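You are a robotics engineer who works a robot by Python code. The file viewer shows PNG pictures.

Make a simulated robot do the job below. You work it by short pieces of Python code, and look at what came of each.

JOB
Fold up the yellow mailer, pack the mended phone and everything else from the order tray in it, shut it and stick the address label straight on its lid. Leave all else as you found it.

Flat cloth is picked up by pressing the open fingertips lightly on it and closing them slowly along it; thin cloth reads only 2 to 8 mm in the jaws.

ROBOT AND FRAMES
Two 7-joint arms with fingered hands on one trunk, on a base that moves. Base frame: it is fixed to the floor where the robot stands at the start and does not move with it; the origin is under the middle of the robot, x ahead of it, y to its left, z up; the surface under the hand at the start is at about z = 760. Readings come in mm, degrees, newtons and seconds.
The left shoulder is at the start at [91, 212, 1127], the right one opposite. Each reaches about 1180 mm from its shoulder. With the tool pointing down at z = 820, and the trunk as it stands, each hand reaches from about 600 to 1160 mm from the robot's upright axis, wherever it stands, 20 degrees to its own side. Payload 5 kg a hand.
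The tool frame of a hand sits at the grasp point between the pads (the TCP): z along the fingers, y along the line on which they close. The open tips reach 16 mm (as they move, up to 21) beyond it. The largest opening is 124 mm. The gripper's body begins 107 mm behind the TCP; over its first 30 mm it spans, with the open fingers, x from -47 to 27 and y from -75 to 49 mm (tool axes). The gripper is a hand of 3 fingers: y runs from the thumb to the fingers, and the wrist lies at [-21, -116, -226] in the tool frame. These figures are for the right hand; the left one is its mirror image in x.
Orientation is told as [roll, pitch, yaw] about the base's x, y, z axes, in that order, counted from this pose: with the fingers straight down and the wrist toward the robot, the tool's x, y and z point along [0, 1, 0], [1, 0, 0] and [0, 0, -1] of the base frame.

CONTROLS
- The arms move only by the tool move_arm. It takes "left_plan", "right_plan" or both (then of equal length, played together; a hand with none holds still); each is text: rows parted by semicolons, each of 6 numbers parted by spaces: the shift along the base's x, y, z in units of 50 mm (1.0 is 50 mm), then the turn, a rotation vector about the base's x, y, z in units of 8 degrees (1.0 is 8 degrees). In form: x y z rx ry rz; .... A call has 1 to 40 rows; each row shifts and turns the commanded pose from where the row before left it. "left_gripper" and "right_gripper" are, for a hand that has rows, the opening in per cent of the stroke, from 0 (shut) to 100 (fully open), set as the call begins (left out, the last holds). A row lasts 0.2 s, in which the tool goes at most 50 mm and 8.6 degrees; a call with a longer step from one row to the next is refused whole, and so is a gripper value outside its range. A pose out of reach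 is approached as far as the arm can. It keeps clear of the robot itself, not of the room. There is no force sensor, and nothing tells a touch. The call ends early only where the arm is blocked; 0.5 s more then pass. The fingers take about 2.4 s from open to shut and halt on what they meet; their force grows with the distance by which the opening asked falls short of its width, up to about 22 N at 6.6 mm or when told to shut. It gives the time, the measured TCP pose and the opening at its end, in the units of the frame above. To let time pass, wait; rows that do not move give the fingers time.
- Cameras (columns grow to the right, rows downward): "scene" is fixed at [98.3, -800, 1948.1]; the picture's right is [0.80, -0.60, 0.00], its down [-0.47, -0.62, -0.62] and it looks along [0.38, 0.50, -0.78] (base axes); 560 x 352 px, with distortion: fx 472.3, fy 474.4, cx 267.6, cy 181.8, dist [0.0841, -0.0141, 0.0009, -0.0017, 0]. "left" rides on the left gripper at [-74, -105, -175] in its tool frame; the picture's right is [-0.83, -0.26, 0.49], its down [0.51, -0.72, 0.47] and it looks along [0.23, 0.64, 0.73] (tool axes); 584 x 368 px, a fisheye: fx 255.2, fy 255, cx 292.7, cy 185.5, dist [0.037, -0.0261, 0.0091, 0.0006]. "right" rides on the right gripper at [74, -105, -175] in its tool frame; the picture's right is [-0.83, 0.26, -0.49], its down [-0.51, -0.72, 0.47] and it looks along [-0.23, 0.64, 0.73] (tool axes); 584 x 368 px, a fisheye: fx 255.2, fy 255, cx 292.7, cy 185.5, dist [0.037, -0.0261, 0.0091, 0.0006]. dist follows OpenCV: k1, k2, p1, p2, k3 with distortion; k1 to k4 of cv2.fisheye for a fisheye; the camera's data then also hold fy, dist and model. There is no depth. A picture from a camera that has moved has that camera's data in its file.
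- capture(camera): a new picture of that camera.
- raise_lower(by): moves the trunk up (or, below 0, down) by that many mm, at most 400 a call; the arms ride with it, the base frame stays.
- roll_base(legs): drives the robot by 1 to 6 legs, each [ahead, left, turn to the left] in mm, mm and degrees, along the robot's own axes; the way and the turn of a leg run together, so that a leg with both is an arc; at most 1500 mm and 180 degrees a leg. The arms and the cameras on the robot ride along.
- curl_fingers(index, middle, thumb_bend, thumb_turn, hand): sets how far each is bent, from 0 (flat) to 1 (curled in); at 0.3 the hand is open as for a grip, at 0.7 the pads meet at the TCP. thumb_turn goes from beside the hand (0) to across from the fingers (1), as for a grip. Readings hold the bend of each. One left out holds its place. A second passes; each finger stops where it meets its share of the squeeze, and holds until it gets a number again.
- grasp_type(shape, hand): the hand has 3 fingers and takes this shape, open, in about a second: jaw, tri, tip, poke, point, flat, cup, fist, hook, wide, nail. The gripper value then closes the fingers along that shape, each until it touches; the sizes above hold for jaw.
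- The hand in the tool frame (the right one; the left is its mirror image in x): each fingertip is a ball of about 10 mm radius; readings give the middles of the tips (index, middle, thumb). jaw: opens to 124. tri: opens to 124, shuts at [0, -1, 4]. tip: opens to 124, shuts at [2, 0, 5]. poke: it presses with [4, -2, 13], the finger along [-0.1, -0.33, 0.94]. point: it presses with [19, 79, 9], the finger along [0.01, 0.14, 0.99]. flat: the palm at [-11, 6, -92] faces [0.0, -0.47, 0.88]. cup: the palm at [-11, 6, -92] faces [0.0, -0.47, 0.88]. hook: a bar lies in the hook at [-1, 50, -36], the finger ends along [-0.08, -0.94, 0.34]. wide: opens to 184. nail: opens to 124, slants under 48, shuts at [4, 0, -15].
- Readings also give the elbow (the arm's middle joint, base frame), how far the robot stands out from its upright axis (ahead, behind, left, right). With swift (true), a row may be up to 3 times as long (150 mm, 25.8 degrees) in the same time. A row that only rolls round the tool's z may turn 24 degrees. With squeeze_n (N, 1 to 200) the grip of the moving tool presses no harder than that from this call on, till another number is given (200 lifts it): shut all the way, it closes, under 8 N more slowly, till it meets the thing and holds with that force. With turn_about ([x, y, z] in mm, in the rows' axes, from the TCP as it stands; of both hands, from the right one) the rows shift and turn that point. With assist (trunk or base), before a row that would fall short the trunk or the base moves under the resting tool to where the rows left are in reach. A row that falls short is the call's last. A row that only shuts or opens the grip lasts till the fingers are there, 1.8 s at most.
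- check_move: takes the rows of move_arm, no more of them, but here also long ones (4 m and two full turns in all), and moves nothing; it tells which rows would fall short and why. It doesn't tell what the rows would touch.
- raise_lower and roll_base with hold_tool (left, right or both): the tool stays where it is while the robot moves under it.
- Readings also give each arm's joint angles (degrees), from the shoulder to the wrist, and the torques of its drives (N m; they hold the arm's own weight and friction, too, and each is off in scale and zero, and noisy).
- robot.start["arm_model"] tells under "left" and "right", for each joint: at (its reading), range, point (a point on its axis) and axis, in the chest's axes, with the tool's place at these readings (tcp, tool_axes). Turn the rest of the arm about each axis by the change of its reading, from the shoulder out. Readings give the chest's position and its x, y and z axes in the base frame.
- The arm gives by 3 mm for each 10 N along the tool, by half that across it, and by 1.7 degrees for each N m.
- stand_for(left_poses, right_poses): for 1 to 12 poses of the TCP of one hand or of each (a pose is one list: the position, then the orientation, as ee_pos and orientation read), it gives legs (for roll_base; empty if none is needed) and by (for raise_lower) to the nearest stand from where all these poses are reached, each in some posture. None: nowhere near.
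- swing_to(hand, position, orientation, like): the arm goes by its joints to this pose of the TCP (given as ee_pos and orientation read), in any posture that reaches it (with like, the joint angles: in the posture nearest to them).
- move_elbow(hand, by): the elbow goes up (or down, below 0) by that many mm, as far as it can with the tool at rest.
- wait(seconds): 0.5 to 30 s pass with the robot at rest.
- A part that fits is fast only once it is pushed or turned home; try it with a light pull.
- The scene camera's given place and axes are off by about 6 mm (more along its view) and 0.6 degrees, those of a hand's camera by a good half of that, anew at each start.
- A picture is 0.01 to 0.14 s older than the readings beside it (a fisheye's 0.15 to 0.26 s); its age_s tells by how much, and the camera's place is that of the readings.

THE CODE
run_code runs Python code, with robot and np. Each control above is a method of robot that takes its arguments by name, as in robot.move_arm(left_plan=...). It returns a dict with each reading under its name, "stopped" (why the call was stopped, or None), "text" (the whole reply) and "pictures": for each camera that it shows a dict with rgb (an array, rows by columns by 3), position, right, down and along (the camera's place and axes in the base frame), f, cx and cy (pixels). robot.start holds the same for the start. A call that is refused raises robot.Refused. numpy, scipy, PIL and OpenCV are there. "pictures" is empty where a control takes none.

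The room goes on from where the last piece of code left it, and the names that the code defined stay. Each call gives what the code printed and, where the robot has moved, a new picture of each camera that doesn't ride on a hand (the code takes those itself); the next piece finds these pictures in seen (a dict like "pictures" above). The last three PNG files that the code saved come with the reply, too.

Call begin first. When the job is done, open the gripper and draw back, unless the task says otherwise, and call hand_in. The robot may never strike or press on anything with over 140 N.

Request:
begin()

```text
The code runs in /workdir/runs/start0.
clock: 0.0
left_ee_pos: [707.2, 154.7, 1050.2]
left_orientation: [0.0, 0.0, 0.0]
left_finger_gap: 123.5
left_shape: jaw
left_bend: [0.3, 0.3, 0.3, 0.97]
left_fingertips: [[-8.1, 71.1, 4.1], [16.1, 71.7, 5.3], [0.2, -72.7, 1.8]]
left_joint angles: [97.0, 35.4, -34.5, 120.2, 48.4, -115.2, 49.7]
left_joint torques: [38.84, 3.56, 12.31, 0.32, -1.0, 0.5, 0.84]
left_elbow: [463.2, 472.5, 973.9]
right_ee_pos: [694.5, -419.4, 979.6]
right_orientation: [-0.1, 0.0, -0.1]
right_finger_gap: 123.5
right_shape: jaw
right_bend: [0.3, 0.3, 0.3, 0.97]
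right_fingertips: [[9.0, 70.8, 3.9], [-16.6, 72.3, 5.4], [-0.4, -72.0, 2.0]]
right_joint angles: [68.4, 44.5, 2.1, 116.9, 47.4, -107.7, 18.0]
right_joint torques: [25.47, 21.44, 11.11, 5.88, -0.33, 1.82, 0.31]
right_elbow: [312.0, -549.5, 866.6]
trunk travel left (down, up): [-318.0, 245.0]
robot x, y, heading: [-4.9, -2.3, -0.1]
stands out: [802.0, 291.0, 565.0, 640.0]
chest position: [74.0, -0.5, 1140.0]
chest axes: [[0.828, 0.0, -0.5607], [0.0, 1.0, 0.0], [0.5607, 0.0, 0.828]]
at 0 s; pictures: scene
```

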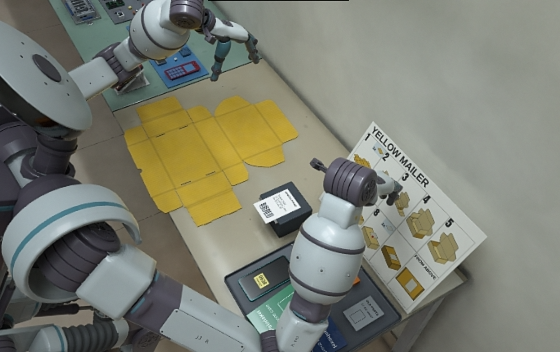

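```python
from PIL import Image
import cv2, json
print(robot.start.keys())
print(robot.start["arm_model"])
def save(p,name,scale=2):
    im=Image.fromarray(p['rgb'])
    im=im.resize((im.width*scale,im.height*scale),Image.LANCZOS); im.save(name)
for c in ['scene','left','right']:
    r=robot.capture(camera=c)
    p=r['pictures'][c]
    print({k:v for k,v in p.items() if k!='rgb'})
    save(p,c+'.png',3 if c=='scene' else 2)
```

```text
dict_keys(['stopped', 'text', 'clock', 'left_ee_pos', 'left_orientation', 'left_finger_gap', 'left_shape', 'left_bend', 'left_fingertips', 'left_joint angles', 'left_joint torques', 'left_elbow', 'right_ee_pos', 'right_orientation', 'right_finger_gap', 'right_shape', 'right_bend', 'right_fingertips', 'right_joint angles', 'right_joint torques', 'right_elbow', 'trunk travel left (down, up)', 'robot x, y, heading', 'stands out', 'chest position', 'chest axes', 'pictures', 'arm_model'])
{'left': {'at': [97.03, 35.39, -34.51, 120.2, 48.41, -115.17, 49.73], 'range': [[-66.0, 170.0], [-23.0, 147.0], [-147.0, 147.0], [2.0, 144.0], [-164.0, 164.0], [-115.0, 115.0], [-172.0, 172.0]], 'point': [[20.0, 127.9, 0.0], [20.0, 211.7, 0.0], [136.1, 294.9, 14.3], [415.1, 472.2, 78.5], [414.3, 384.3, 194.8], [350.4, 176.9, 402.4], [402.5, 176.9, 384.6]], 'axis': [[0.0, -1.0, 0.0], [-0.1223, 0.0, 0.9925], [-0.8091, -0.5792, -0.0997], [0.543, -0.6717, -0.504], [0.2126, 0.6905, -0.6914], [-0.2471, -0.6465, -0.7218], [-0.946, -0.0001, 0.3241]], 'slides': [False, False, False, False, False, False, False], 'tcp': [572.7, 155.6, 280.5], 'tool_axes': [[-0.0002, 1.0, -0.0002], [0.8282, 0.0003, 0.5605], [0.5605, 0.0, -0.8282]]}, 'right': {'at': [68.41, 44.46, 2.08, 116.9, 47.36, -107.65, 17.97], 'range': [[-66.0, 170.0], [-23.0, 147.0], [-147.0, 147.0], [2.0, 144.0],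 [-164.0, 164.0], [-115.0, 115.0], [-172.0, 172.0]], 'point': [[20.0, -128.0, 0.0], [20.0, -211.7, 0.0], [115.2, -312.3, -37.7], [349.8, -547.8, -91.9], [377.6, -529.1, 50.0], [379.6, -440.9, 337.0], [431.6, -440.9, 319.2]], 'axis': [[0.0, -1.0, 0.0], [-0.368, 0.0, -0.9298], [0.6636, -0.7005, -0.2626], [-0.6642, -0.7132, 0.2239], [0.0067, 0.2938, 0.9558], [0.0999, -0.9513, 0.2917], [0.9461, 0.0001, -0.3238]], 'slides': [False, False, False, False, False, False, False], 'tcp': [601.9, -419.5, 215.2], 'tool_axes': [[0.0, 1.0, 0.0001], [0.828, 0.0, 0.5607], [0.5607, 0.0001, -0.828]]}}
{'position': array([  98.3, -800. , 1948.1]), 'right': array([ 0.7989, -0.6015,  0.    ]), 'down': array([-0.47  , -0.6242, -0.6241]), 'along': array([ 0.3754,  0.4986, -0.7814]), 'f': 472.3, 'cx': 267.6, 'cy': 181.8, 'fy': 474.4, 'dist': array([ 0.0841, -0.0141,  0.0009, -0.0017,  0.    ]), 'model': 'radial', 'age_s': 0.113}
{'position': array([ 600.9,   81.1, 1225. ]), 'right': array([-0.2613, -0.8303, -0.4922]), 'down': array([-0.7222,  0.5065, -0.471 ]), 'along': array([ 0.6404,  0.2325, -0.732 ]), 'f': 255.2, 'cx': 292.7, 'cy': 185.5, 'fy': 255.0, 'dist': array([ 0.037 , -0.0261,  0.0091,  0.0006]), 'model': 'fisheye', 'age_s': 0.188}
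{'position': array([ 587.9, -345.3, 1154.4]), 'right': array([ 0.262 , -0.8302,  0.4922]), 'down': array([-0.7218, -0.5071, -0.4711]), 'along': array([ 0.6406, -0.2319, -0.732 ]), 'f': 255.2, 'cx': 292.7, 'cy': 185.5, 'fy': 255.0, 'dist': array([ 0.037 , -0.0261,  0.0091,  0.0006]), 'model': 'fisheye', 'age_s': 0.251}
at 0 s; pictures: scene.png, left.png, right.png
```

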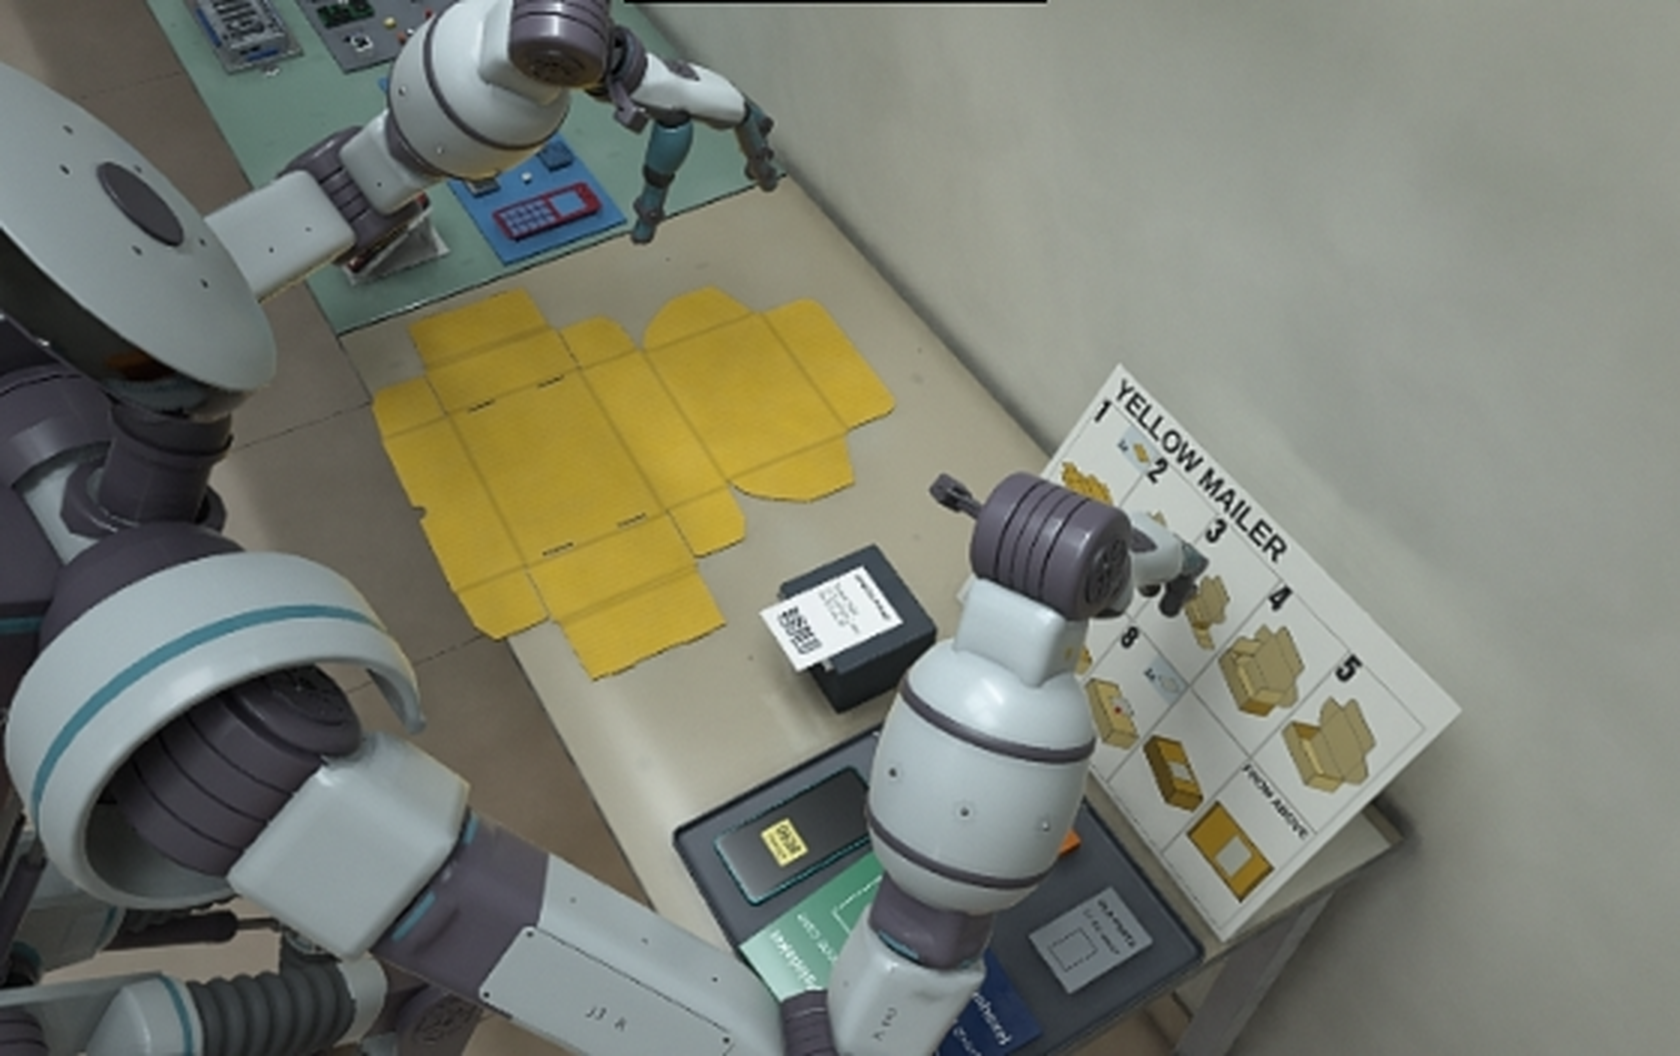

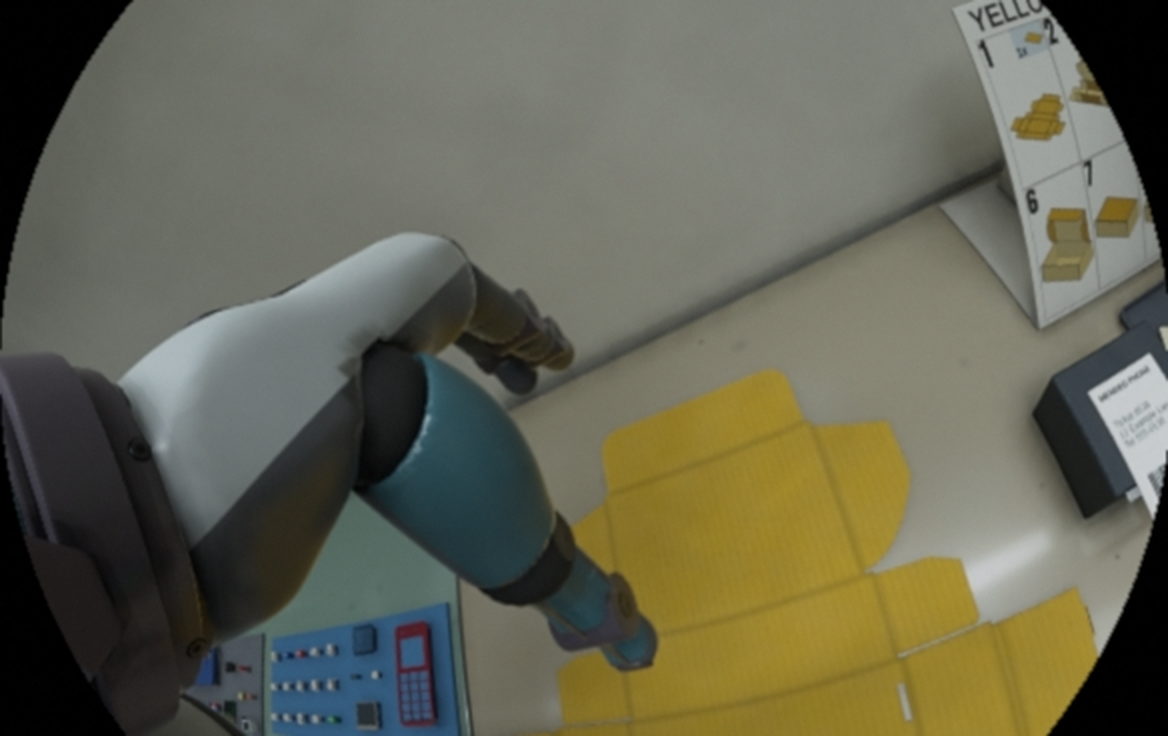

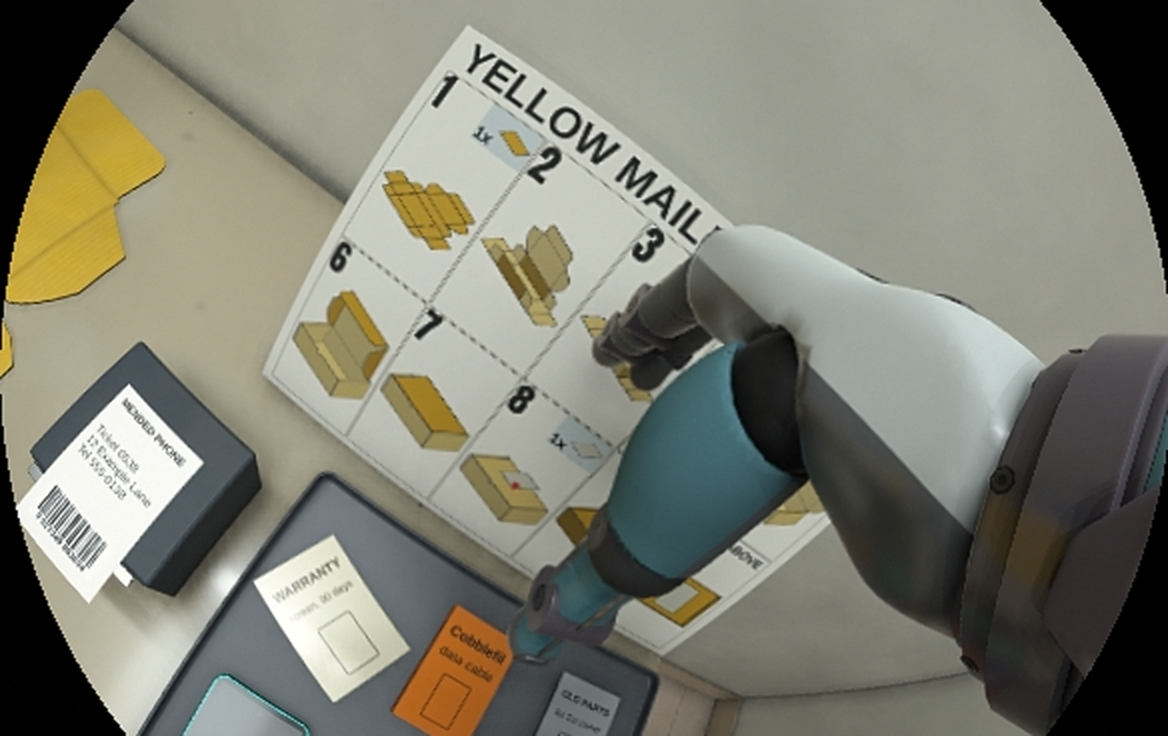

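```python
lib = r'''
import numpy as np, cv2
from PIL import Image, ImageDraw
from scipy.spatial.transform import Rotation as Rot
R0=np.array([[0,1,0],[1,0,0],[0,0,-1.]]).T
def ori2R(o): return Rot.from_euler('xyz',o,degrees=True).as_matrix()@R0
def R2ori(R): return Rot.from_matrix(R@R0.T).as_euler('xyz',degrees=True)
def camR(p): return np.array([p['right'],p['down'],p['along']],float)
def proj(p,X):
    X=np.asarray(X,float); sh=X.shape[:-1]
    c=(X.reshape(-1,3)-p['position'])@camR(p).T
    d=p['dist']
    if p['model']=='fisheye':
        r=np.hypot(c[:,0],c[:,1])+1e-12; th=np.arctan2(r,c[:,2])
        td=th*(1+d[0]*th**2+d[1]*th**4+d[2]*th**6+d[3]*th**8)
        x=c[:,0]/r*td; y=c[:,1]/r*td
    else:
        z=np.maximum(c[:,2],1e-3)
        a=c[:,0]/z; b=c[:,1]/z; r2=a*a+b*b
        k=1+d[0]*r2+d[1]*r2**2+d[4]*r2**3
        x=a*k+2*d[2]*a*b+d[3]*(r2+2*a*a); y=b*k+d[2]*(r2+2*b*b)+2*d[3]*a*b
    return np.stack([x*p['f']+p['cx'],y*p['fy']+p['cy']],-1).reshape(sh+(2,))
def ray(p,u,v):
    x=(u-p['cx'])/p['f']; y=(v-p['cy'])/p['fy']; d=p['dist']
    if p['model']=='fisheye':
        td=np.hypot(x,y)+1e-12; th=td
        for _ in range(30): th=td/(1+d[0]*th**2+d[1]*th**4+d[2]*th**6+d[3]*th**8)
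        c=np.array([x/td*np.sin(th),y/td*np.sin(th),np.cos(th)])
    else:
        a,b=x,y
        for _ in range(30):
            r2=a*a+b*b;k=1+d[0]*r2+d[1]*r2**2+d[4]*r2**3
            a,b=(x-2*d[2]*a*b-d[3]*(r2+2*a*a))/k,(y-d[2]*(r2+2*b*b)-2*d[3]*a*b)/k
        c=np.array([a,b,1.]); c/=np.linalg.norm(c)
    return camR(p).T@c
def onz(p,u,v,z=760):
    r=ray(p,u,v); return p['position']+r*(z-p['position'][2])/r[2]
def onplane(p,u,v,P,n):
    r=ray(p,u,v); return p['position']+r*np.dot(np.asarray(P)-p['position'],n)/np.dot(r,n)
def tri(obs):
    A=np.zeros((3,3));b=np.zeros(3);rs=[]
    for p,u,v in obs:
        r=ray(p,u,v);M=np.eye(3)-np.outer(r,r);A+=M;b+=M@p['position'];rs.append((M,p['position']))
    X=np.linalg.solve(A,b); return X,[round(float(np.linalg.norm(M@(X-o))),1) for M,o in rs]
def save(p,name,scale=2,crop=None,pts=None,lines=None):
    im=Image.fromarray(p['rgb']); ox=oy=0
    if crop: im=im.crop(crop); ox,oy=crop[:2]
    im=im.resize((int(im.width*scale),int(im.height*scale)),Image.LANCZOS)
    d=ImageDraw.Draw(im)
    f=lambda q:((q[0]-ox+.5)*scale-.5,(q[1]-oy+.5)*scale-.5)
    if pts is not None:
        for X in pts:
            u,v=f(proj(p,X)); d.ellipse([u-3,v-3,u+3,v+3],outline=(255,0,0))
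    if lines is not None:
        for a,b in lines:
            q=proj(p,np.linspace(a,b,12)); d.line([f(k) for k in q],fill=(255,0,0))
    im.save(name); return im
def ortho(p,x0,x1,y0,y1,z=760,s=2,name=None,grid=50):
    # image: up=+x, right=-y
    xs=x1-(np.arange(int((x1-x0)*s))+.5)/s; ys=y1-(np.arange(int((y1-y0)*s))+.5)/s
    Y,X=np.meshgrid(ys,xs); uv=proj(p,np.stack([X,Y,np.full_like(X,z)],-1)).astype(np.float32)
    im=Image.fromarray(cv2.remap(p['rgb'],uv[...,0],uv[...,1],cv2.INTER_CUBIC))
    if grid:
        d=ImageDraw.Draw(im,'RGBA')
        for x in range(int(np.ceil(x0/grid)*grid),int(x1),grid):
            v=(x1-x)*s; d.line([(0,v),(im.width,v)],fill=(0,0,255,60)); d.text((2,v),str(x),fill=(255,0,0,255))
        for y in range(int(np.ceil(y0/grid)*grid),int(y1),grid):
            u=(y1-y)*s; d.line([(u,0),(u,im.height)],fill=(0,0,255,60)); d.text((u+2,2),str(y),fill=(255,0,0,255))
    if name: im.save(name)
    return im
def rect(p,look,fov=50,w=1100,h=800,name=None,up=(0,0,1),pts=None,lines=None):
    a=np.asarray(look,float)-p['position'];a/=np.linalg.norm(a)
    r=np.cross(a,up);r/=np.linalg.norm(r);dn=np.cross(a,r);f=w/2/np.tan(np.radians(fov/2))
    U,V=np.meshgrid(np.arange(w)-w/2,np.arange(h)-h/2)
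    X=p['position']+(a*f+U[...,None]*r+V[...,None]*dn)
    uv=proj(p,X).astype(np.float32)
    rgb=cv2.remap(p['rgb'],uv[...,0],uv[...,1],cv2.INTER_CUBIC)
    q=dict(rgb=rgb,position=p['position'],right=r,down=dn,along=a,f=f,fy=f,cx=w/2,cy=h/2,dist=np.zeros(5),model='radial')
    if name: save(q,name,1,pts=pts,lines=lines)
    return q
'''
open('lib.py','w').write(lib); exec(lib)
S={'last':robot.start}
def upd(r):
    S['last']=r; return r
def cap(c):
    r=robot.capture(camera=c); return r['pictures'][c]
def pose(h):
    r=S['last']; return np.array(r[h+'_ee_pos'],float), ori2R(r[h+'_orientation'])
ps=cap('scene'); pl=cap('left'); pr=cap('right')
ortho(ps,350,1050,-900,450,s=1.2,name='o.png')
r=robot.capture(camera='left'); print(r.keys()); print(r['text'])
print(robot.check_move(right_plan="0 0 1 0 0 0")['text'])
```

```text
dict_keys(['stopped', 'text', 'taken', 'pictures'])
taken
every row is in reach
right fingertips at the last pose, as now bent (base frame): [[765.0, -410.0, 1025.0], [766.0, -435.0, 1024.0], [622.0, -419.0, 1027.0]]
at 0 s; pictures: scene, o.png
```

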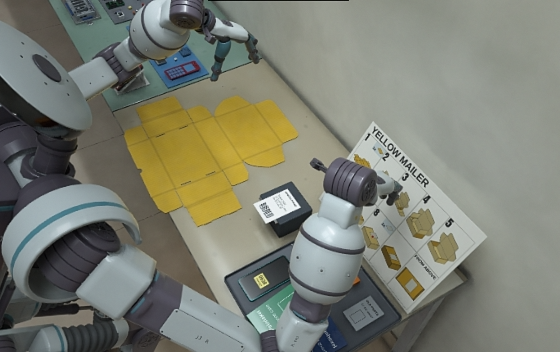

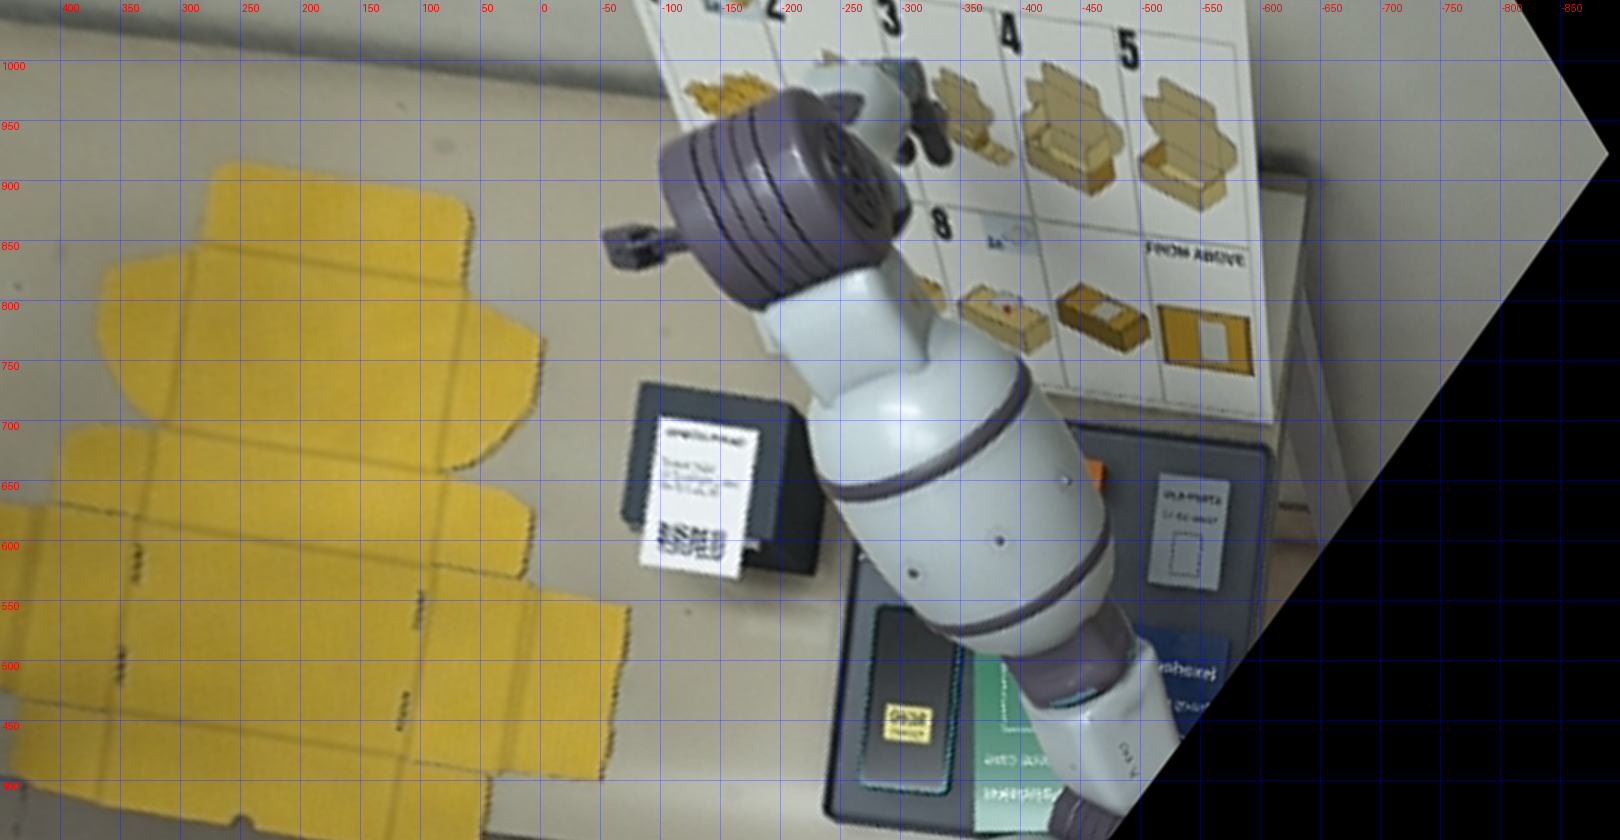

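```python
lib2=r'''
CMD={h:pose(h) for h in ('left','right')}
def rows_for(p0,R0_,wps,step=40,astep=7.5):
    rows=[]
    for p1,R1 in wps:
        rv=Rot.from_matrix(R1@R0_.T).as_rotvec(degrees=True); d=np.asarray(p1,float)-p0
        n=max(1,int(np.ceil(max(np.linalg.norm(d)/step,np.linalg.norm(rv)/astep))))
        rows+= [np.r_[d/n/50,rv/n/8]]*n; p0=np.asarray(p1,float);R0_=R1
    return rows
def fmt(rows): return '; '.join(' '.join('%.4f'%v for v in r) for r in rows)
def asR(o,h):
    if o is None: return CMD[h][1]
    o=np.asarray(o,float); return o if o.ndim==2 else ori2R(o)
def rep(r,hs=('left','right')):
    s='t=%.1f stop=%s'%(r['clock'],r['stopped'])
    for h in hs: s+=' | %s %s %s gap %s'%(h[0],r[h+'_ee_pos'],r[h+'_orientation'],r[h+'_finger_gap'])
    print(s)
def sync(h=None):
    for k in ([h] if h else ('left','right')): CMD[k]=pose(k)
def play(rl,rr,gl=None,gr=None,quiet=False,**kw):
    n=max(len(rl or []),len(rr or [])); r=None
    if rl: rl=list(rl)+[np.zeros(6)]*(n-len(rl))
    if rr: rr=list(rr)+[np.zeros(6)]*(n-len(rr))
    for i in range(0,n,40):
        a=dict(kw)
        if rl:
            a['left_plan']=fmt(rl[i:i+40])
            if gl is not None: a['left_gripper']=gl
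        if rr:
            a['right_plan']=fmt(rr[i:i+40])
            if gr is not None: a['right_gripper']=gr
        r=upd(robot.move_arm(**a))
        for h,rows in (('left',rl),('right',rr)):
            if rows:
                p,R=CMD[h]; p=p.copy()
                for w in rows[i:i+40]:
                    p=p+w[:3]*50; R=Rot.from_rotvec(w[3:]*8,degrees=True).as_matrix()@R
                CMD[h]=(p,R)
        if r['stopped']:
            print('STOPPED',r['text'][:600]); sync(); break
    hs=[h for h,x in (('left',rl),('right',rr)) if x]
    if not quiet: rep(r,hs)
    for h in hs:
        e=pose(h)[0]-CMD[h][0]
        if np.linalg.norm(e)>2.0: print('  err',h,e.round(1))
    return r
def path(h,wps,g=None,step=40,astep=7.5,**kw):
    W=[];Rp=CMD[h][1]
    for w in wps:
        p,o=w; Rp=Rp if o is None else asR(o,h); W.append((np.asarray(p,float),Rp))
    rows=rows_for(*CMD[h],W,step,astep)
    return play(rows if h=='left' else None,rows if h=='right' else None,g,g,**kw)
def go(h,p=None,o=None,g=None,step=40,**kw):
    return path(h,[(CMD[h][0] if p is None else p,o)],g,step,**kw)
def rel(h,d,g=None,step=40,**kw): return go(h,CMD[h][0]+np.asarray(d,float),None,g,step,**kw)
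def grip(h,g,**kw):
    return play([np.zeros(6)] if h=='left' else None,[np.zeros(6)] if h=='right' else None,g,g,**kw)
def chk(h,wps):
    W=[];Rp=CMD[h][1]
    for p,o in wps:
        Rp=Rp if o is None else asR(o,h); W.append((np.asarray(p,float),Rp))
    rows=rows_for(*CMD[h],W,400,45)
    t=robot.check_move(**{h+'_plan':fmt(rows)})['text']; print(t); return t
def tips(h):
    p,R=pose(h); return p+np.array(S['last'][h+'_fingertips'])@R.T
def joints(h): print(h,S['last'][h+'_joint angles'],'elbow',S['last'][h+'_elbow'])
'''
open('lib2.py','w').write(lib2); exec(lib2)
r=go('right',[640,-560,1020],[0,0,0]); print(r['text']); print(r['pictures'].keys())
pr2=cap('right'); save(pr2,'right.png',2)
rect(pr2,[800,-420,880],fov=100,w=1500,h=1000,name='b.png');
```

```text
t=1.9 stop=None | r [638.6, -560.9, 1020.7] [-0.1, 0.0, -0.1] gap 123.4
clock: 1.9
left_ee_pos: [707.1, 154.6, 1050.2]
left_orientation: [0.0, 0.0, 0.0]
left_finger_gap: 123.5
left_shape: jaw
left_bend: [0.3, 0.3, 0.3, 0.97]
left_fingertips: [[-8.1, 71.1, 4.1], [16.1, 71.7, 5.3], [0.2, -72.7, 1.8]]
left_joint angles: [96.8, 35.4, -34.6, 120.2, 48.3, -115.0, 49.7]
left_joint torques: [39.15, 3.43, 12.46, 0.25, -1.0, 0.58, 0.79]
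left_elbow: [461.7, 471.4, 971.7]
right_ee_pos: [638.6, -560.9, 1020.7]
right_orientation: [-0.1, 0.0, -0.1]
right_finger_gap: 123.4
right_shape: jaw
right_bend: [0.3, 0.3, 0.3, 0.97]
right_fingertips: [[9.0, 70.8, 3.9], [-16.6, 72.3, 5.4], [-0.4, -72.0, 2.0]]
right_joint angles: [56.3, 62.2, 15.6, 111.0, 64.5, -98.5, 11.7]
right_joint torques: [18.56, 32.91, 14.01, 4.78, -0.11, 1.73, 0.26]
right_elbow: [202.6, -642.2, 942.5]
right joints allow a turn about the tool's z of: [60.0, -110.0]
trunk travel left (down, up): [-318.0, 245.0]
robot x, y, heading: [-4.9, -2.3, -0.1]
stands out: [802.0, 290.0, 565.0, 725.0]
chest position: [74.6, -0.1, 1139.4]
chest axes: [[0.8287, 0.0, -0.5597], [0.0001, 1.0, 0.0], [0.5597, -0.0001, 0.8287]]
dict_keys([])
at 2 s; pictures: scene, right.png, b.png
```

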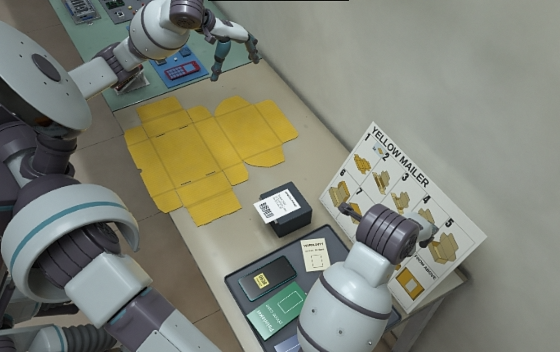

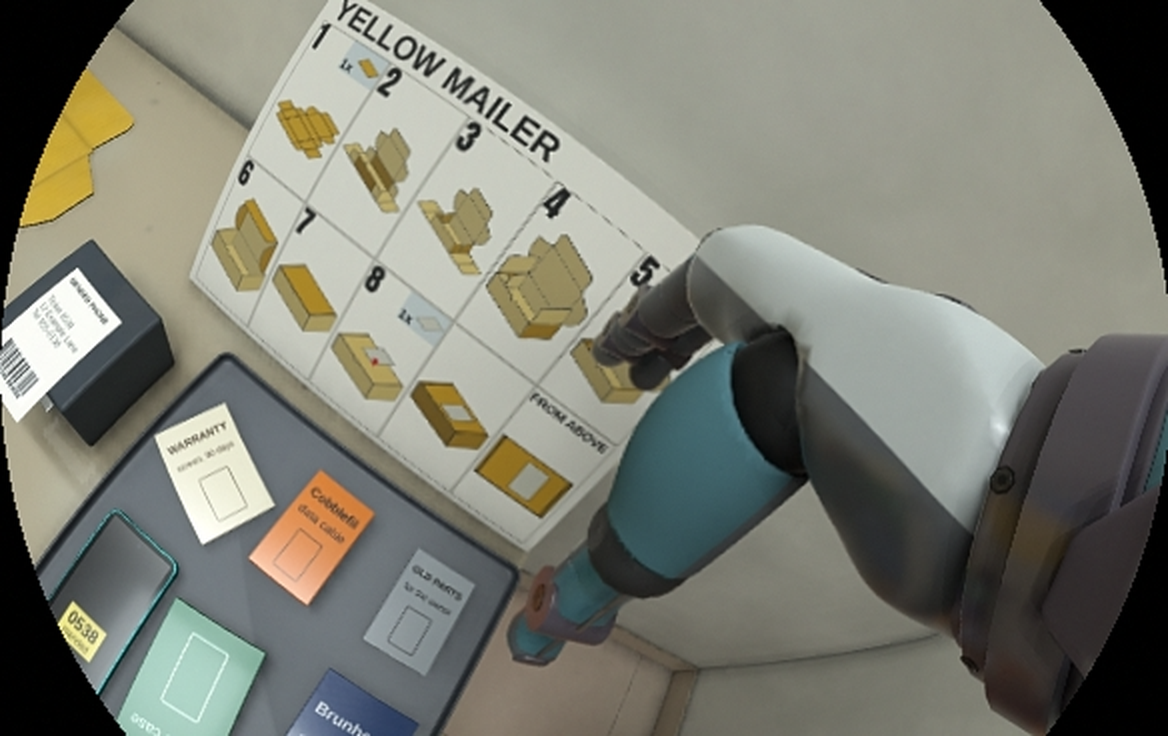

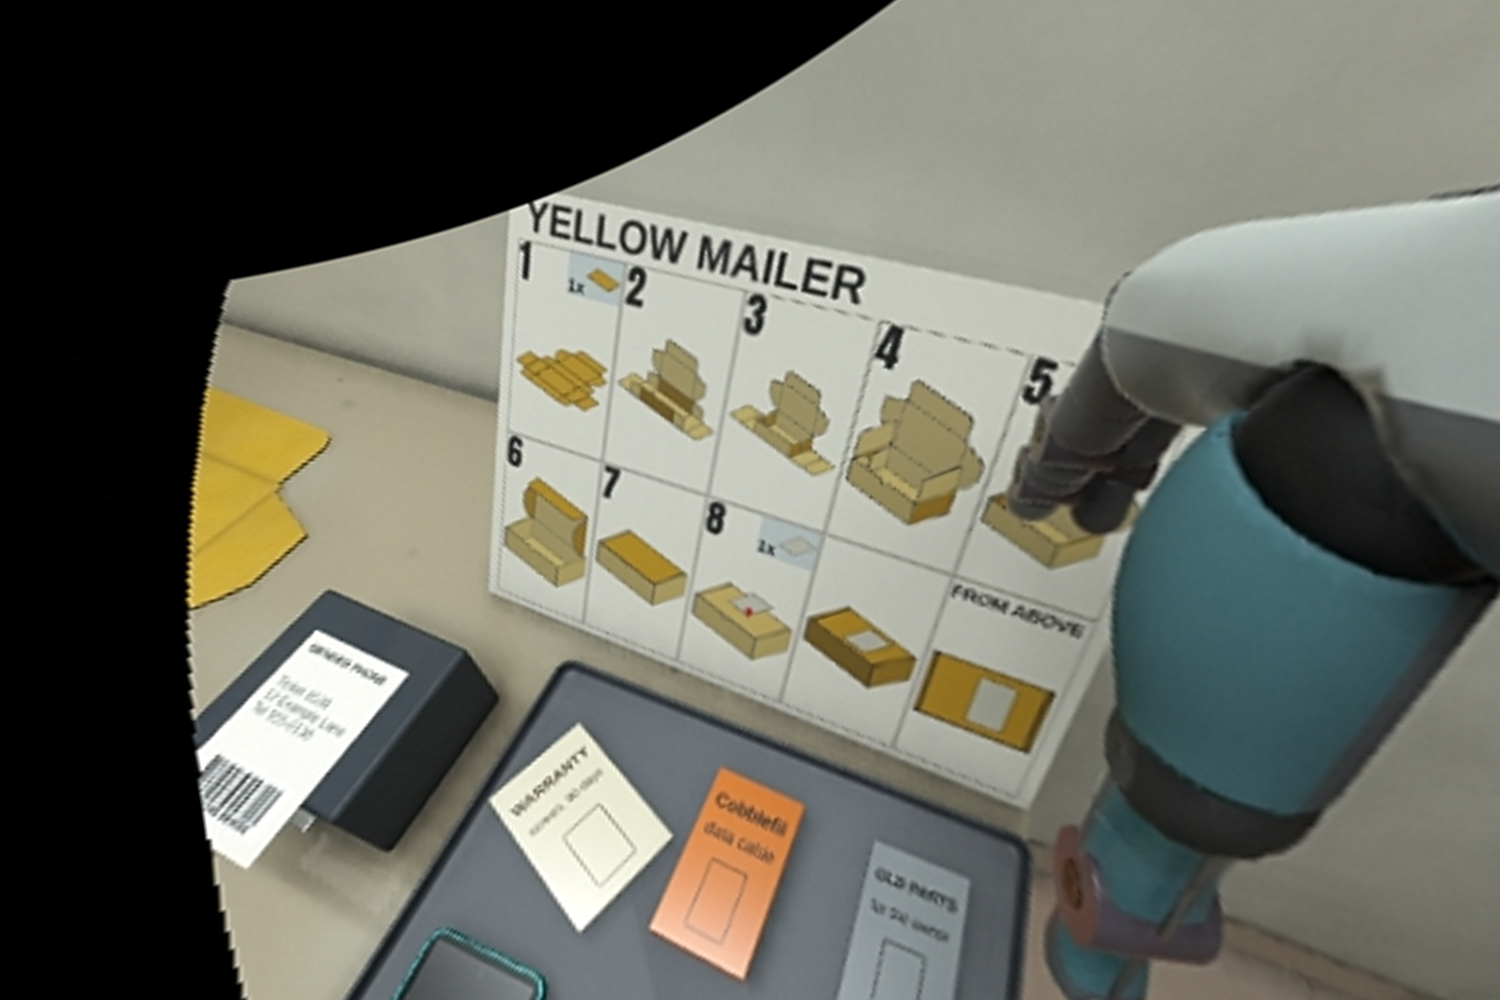

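```python
ps2=seen['scene']
print(tri([(ps2,373.5,121),(pr,234,13)]))
print(tri([(ps2,407,314),(pr2,263,274.5),(pr,331,327)]))
print(tri([(ps2,319.5,199),(pr2,95,138),(pr,131.5,187),(pl,519.5,164)]))
print(tri([(ps2,292,182),(pr2,46.5,120),(pr,70.5,171)]))
# table point
print(tri([(ps2,224.3,277),(ps,224.3,277)]) if 0 else '')
go('right',[640,-470,960],[0,0,-25])
pr3=cap('right'); save(pr3,'right.png',2)
rect(pr3,[780,-350,900],fov=90,w=1500,h=1000,name='b.png');
```

```text
(array([ 904.85493044, -225.4969546 , 1023.52111201]), [8.9, 8.9])
(array([ 682.0586878 , -617.57118414,  785.20115949]), [2.4, 5.0, 3.1])
(array([ 747.99705693, -212.53689773,  771.35608272]), [11.2, 6.8, 5.3, 0.6])
(array([ 701.39273556, -126.88583919,  805.80603728]), [8.9, 2.2, 7.7])

t=3.8 stop=None | r [639.0, -470.7, 958.7] [0.0, -0.2, -24.9] gap 123.4
at 4 s; pictures: scene, right.png, b.png
```

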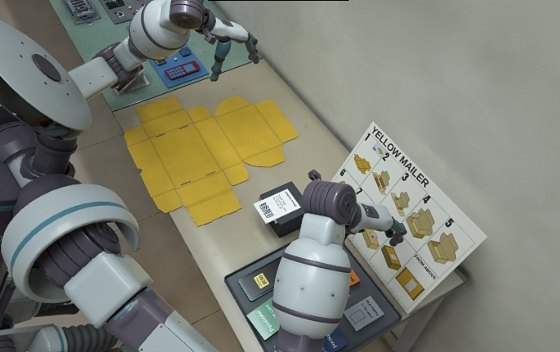

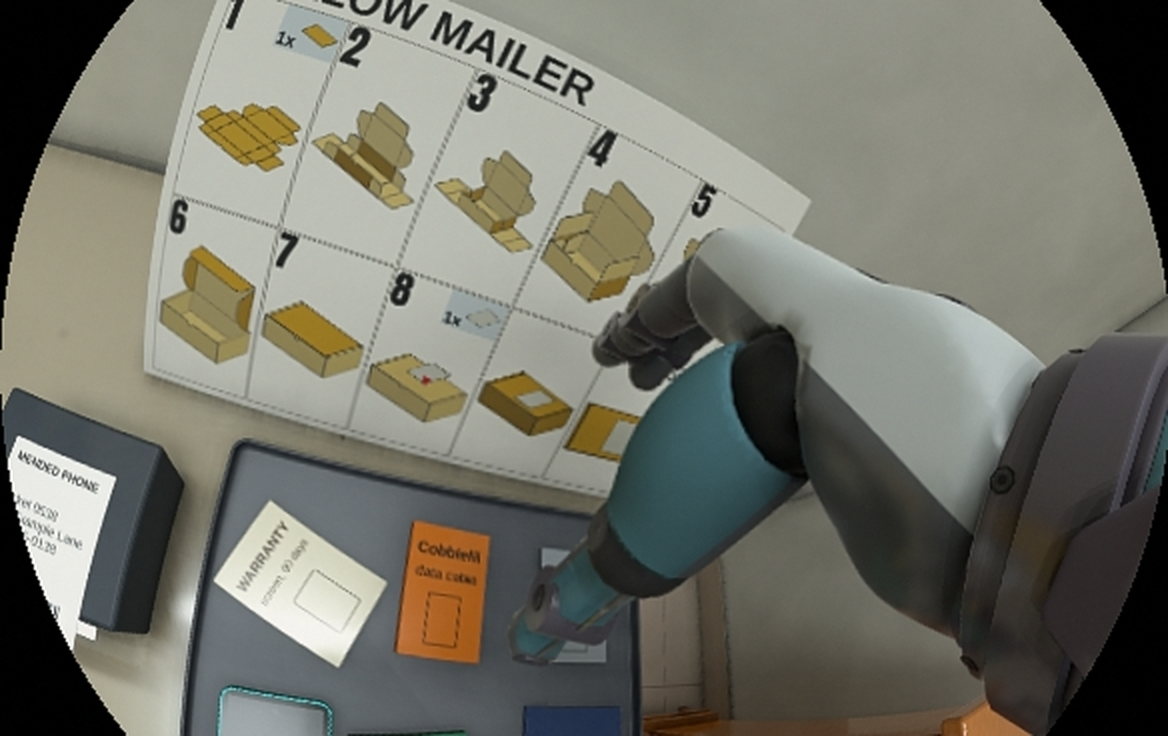

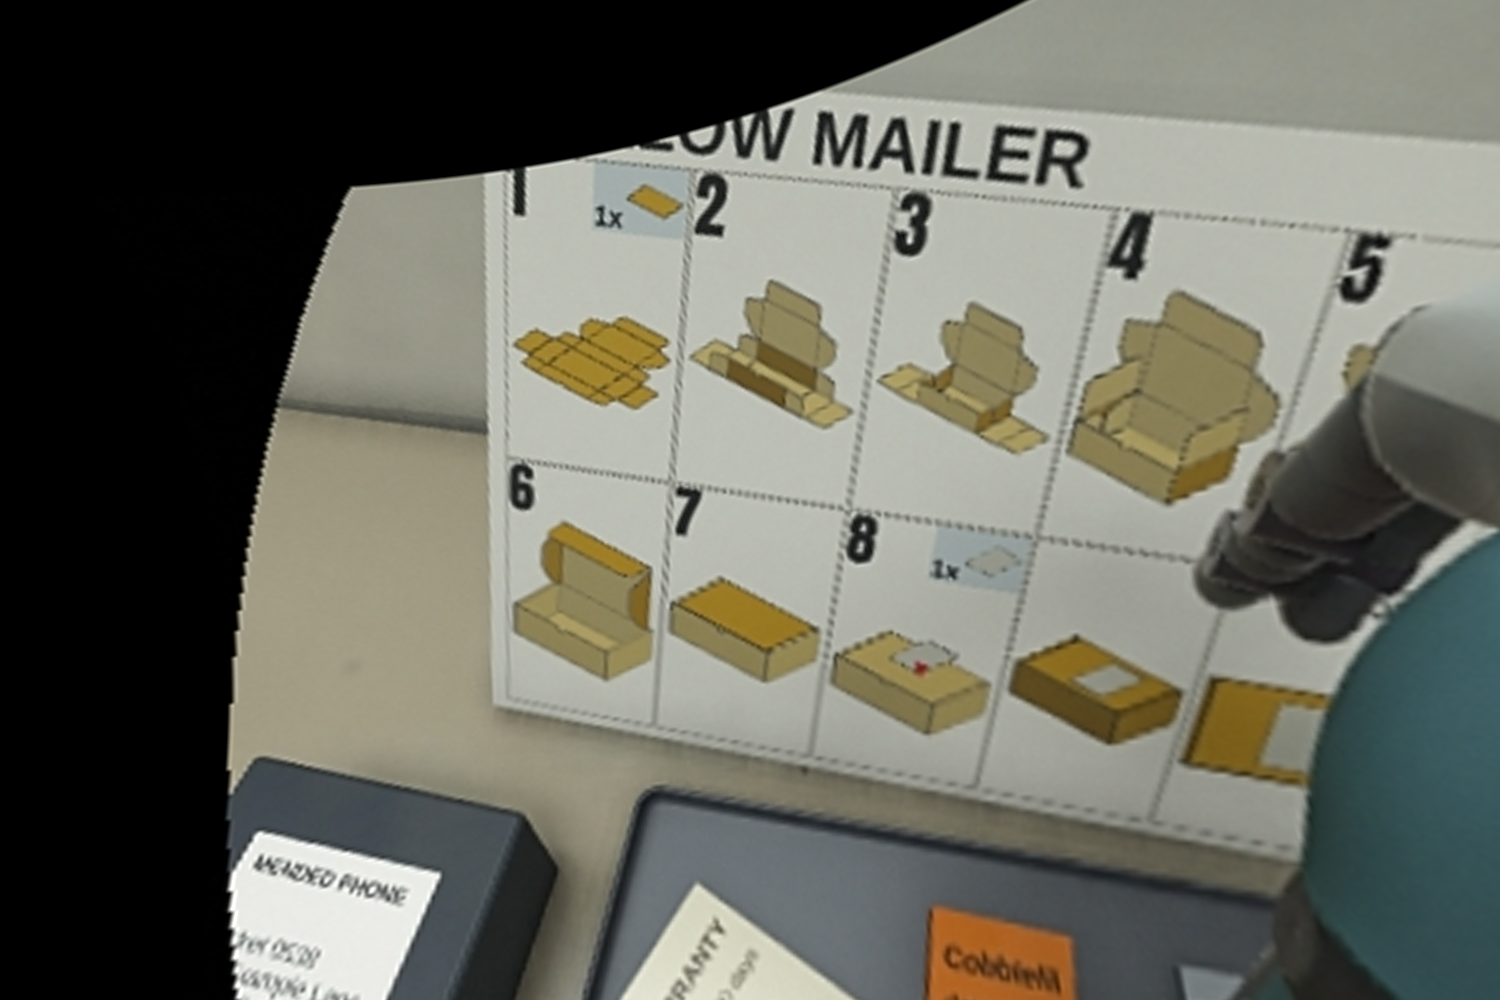

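```python
P={'pr':pr,'pl':pl,'ps':ps,'ps2':ps2,'pr2':pr2,'pr3':pr3}
chk('right',[([480,-600,1000],[0,0,-25]),([380,-700,1050],[0,0,-70]),([200,-750,1050],[0,0,-130])])
go('right',[480,-600,1000],[0,0,-25])
P['t1']=cap('right'); save(P['t1'],'a.png',2)
path('right',[([380,-700,1050],[0,0,-70]),([200,-750,1050],[0,0,-130])])
P['t2']=cap('right'); save(P['t2'],'b.png',2); joints('right')
```

```text
every row is in reach
right fingertips at the last pose, as now bent (base frame): [[161.0, -810.0, 1046.0], [141.0, -795.0, 1045.0], [245.0, -695.0, 1048.0]]
t=5.6 stop=None | r [479.4, -601.8, 1001.1] [0.1, -0.3, -24.8] gap 123.5
  err right [-0.6 -1.8  1.1]
t=8.8 stop=None | r [227.4, -743.6, 1047.5] [0.5, 0.2, -119.6] gap 123.5
  err right [27.4  6.4 -2.5]
right [-66.4, 52.0, 115.0, 126.8, 70.5, -115.4, 110.5] elbow [-171.7, -609.5, 1192.9]
at 9 s; pictures: scene, a.png, b.png
```

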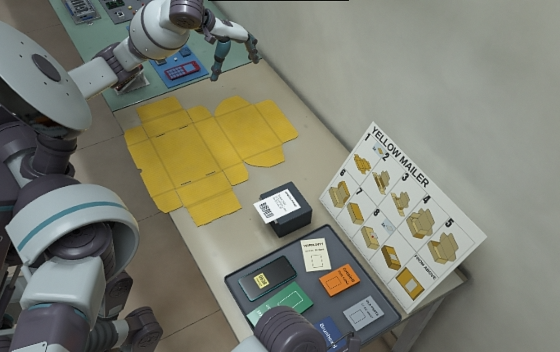

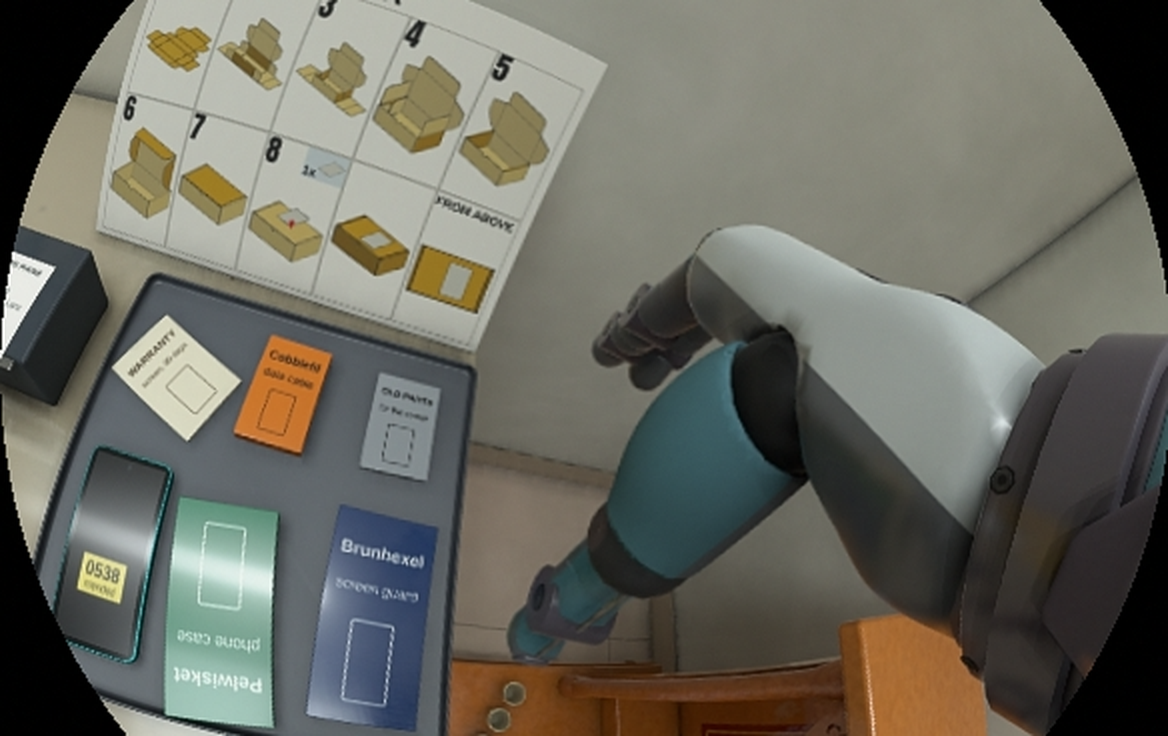

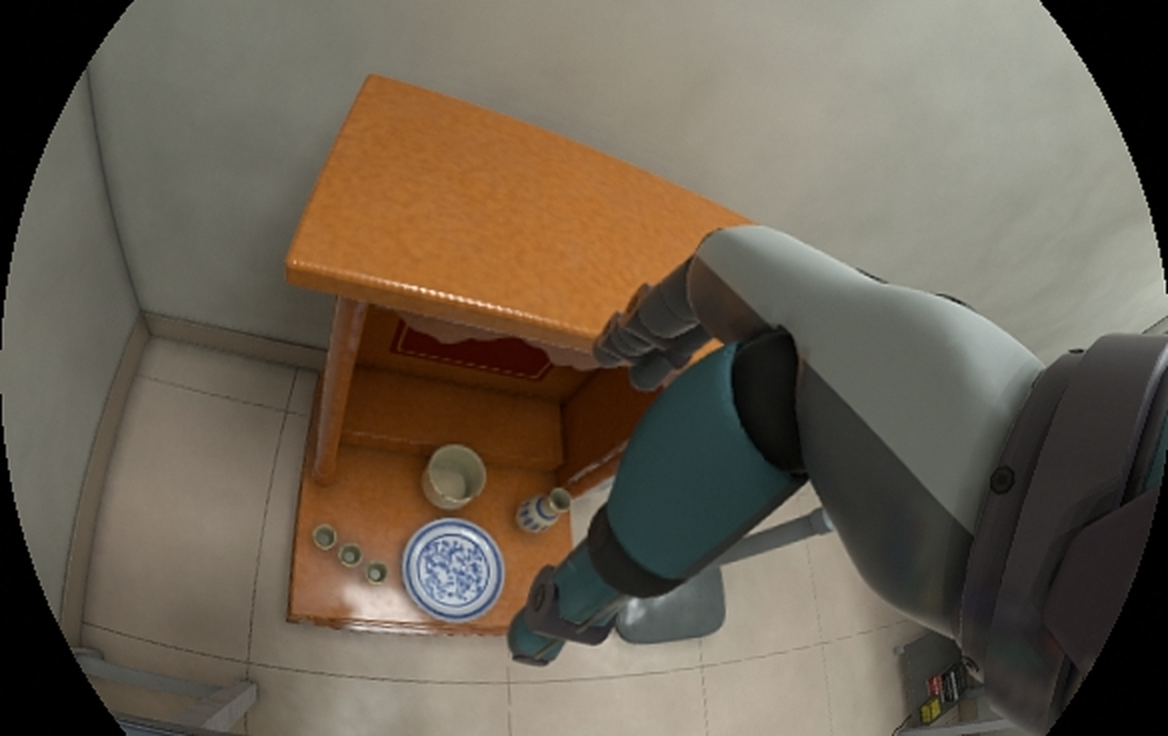

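```python
print(S['last']['text'][:300])
P['ps3']=seen['scene']
print(tri([(P['t1'],420.5,312),(P['t2'],143.5,131)]))
for uv in [(145,311),(290,318),(320,322),(360,315),(452,325),(470,360)]: print(uv,onz(P['t2'],*uv,z=0).round())
sync('right')
path('right',[([380,-700,1060],[0,0,-70]),([520,-600,1040],[0,0,-25]),([640,-480,1020],[0,0,-10])]); joints('right')
```

```text
clock: 8.8
left_ee_pos: [707.3, 154.6, 1050.1]
left_orientation: [0.0, 0.0, 0.0]
left_finger_gap: 123.5
left_shape: jaw
left_bend: [0.3, 0.3, 0.3, 0.97]
left_fingertips: [[-8.1, 71.1, 4.1], [16.3, 72.0, 5.6], [0.2, -72.7, 1.8]]
left_joint angles: [96.9, 35.4, -34.5, 120.2, 48.4, -115.1, 49.7]
left_j
(array([  372.84562065, -1011.72004231,   830.69033025]), [2.3, 2.3])
(145, 311) [ 386. -728.    0.]
(290, 318) [-318. -626.    0.]
(320, 322) [-498. -567.    0.]
(360, 315) [-802. -538.    0.]
(452, 325) [-1905.  -115.     0.]
(470, 360) [-2131.   357.     0.]
t=13.0 stop=None | r [639.0, -478.9, 1020.7] [0.2, -0.1, -9.8] gap 123.5
right [-43.4, 92.3, 92.7, 120.2, 73.1, -75.5, 43.7] elbow [142.8, -686.9, 1140.0]
at 13 s; pictures: scene
```

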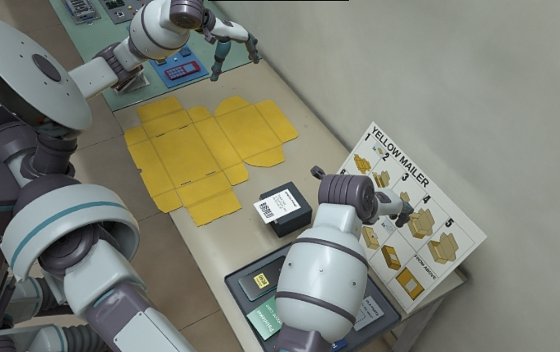

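```python
r=upd(robot.roll_base(legs=[[-200,0,0]])); rep(r); print(r['robot x, y, heading']); sync()
P['m1']=cap('left'); save(P['m1'],'a.png',2)
chk('left',[([450,400,1050],[0,0,30]),([350,550,1050],[0,0,70])])
path('left',[([450,400,1050],[0,0,30])]); P['m2']=cap('left'); save(P['m2'],'b.png',2)
path('left',[([330,520,1050],[0,0,70])]); P['m3']=cap('left'); save(P['m3'],'c.png',2); joints('left')
```

```text
t=15.3 stop=None | l [504.3, 156.9, 1048.0] [0.0, 0.0, 0.1] gap 123.5 | r [438.6, -477.6, 1020.2] [0.2, 0.2, -9.7] gap 123.5
[-204.0, -0.3, 0.1]
every row is in reach
left fingertips at the last pose, as now bent (base frame): [[382.0, 614.0, 1048.0], [358.0, 623.0, 1047.0], [324.0, 482.0, 1050.0]]
t=17.1 stop=None | l [447.9, 399.9, 1048.6] [-0.1, 0.2, 29.9] gap 123.5
  err left [-2.1 -0.1 -1.4]
t=22.3 stop=None | l [330.9, 520.0, 1054.3] [-0.5, 0.2, 69.8] gap 123.5
  err left [0.9 0.  4.3]
left [147.4, 87.5, -93.5, 129.5, 66.3, -115.4, 100.1] elbow [-60.3, 687.9, 1158.9]
at 22 s; pictures: scene, a.png, b.png, c.png
```

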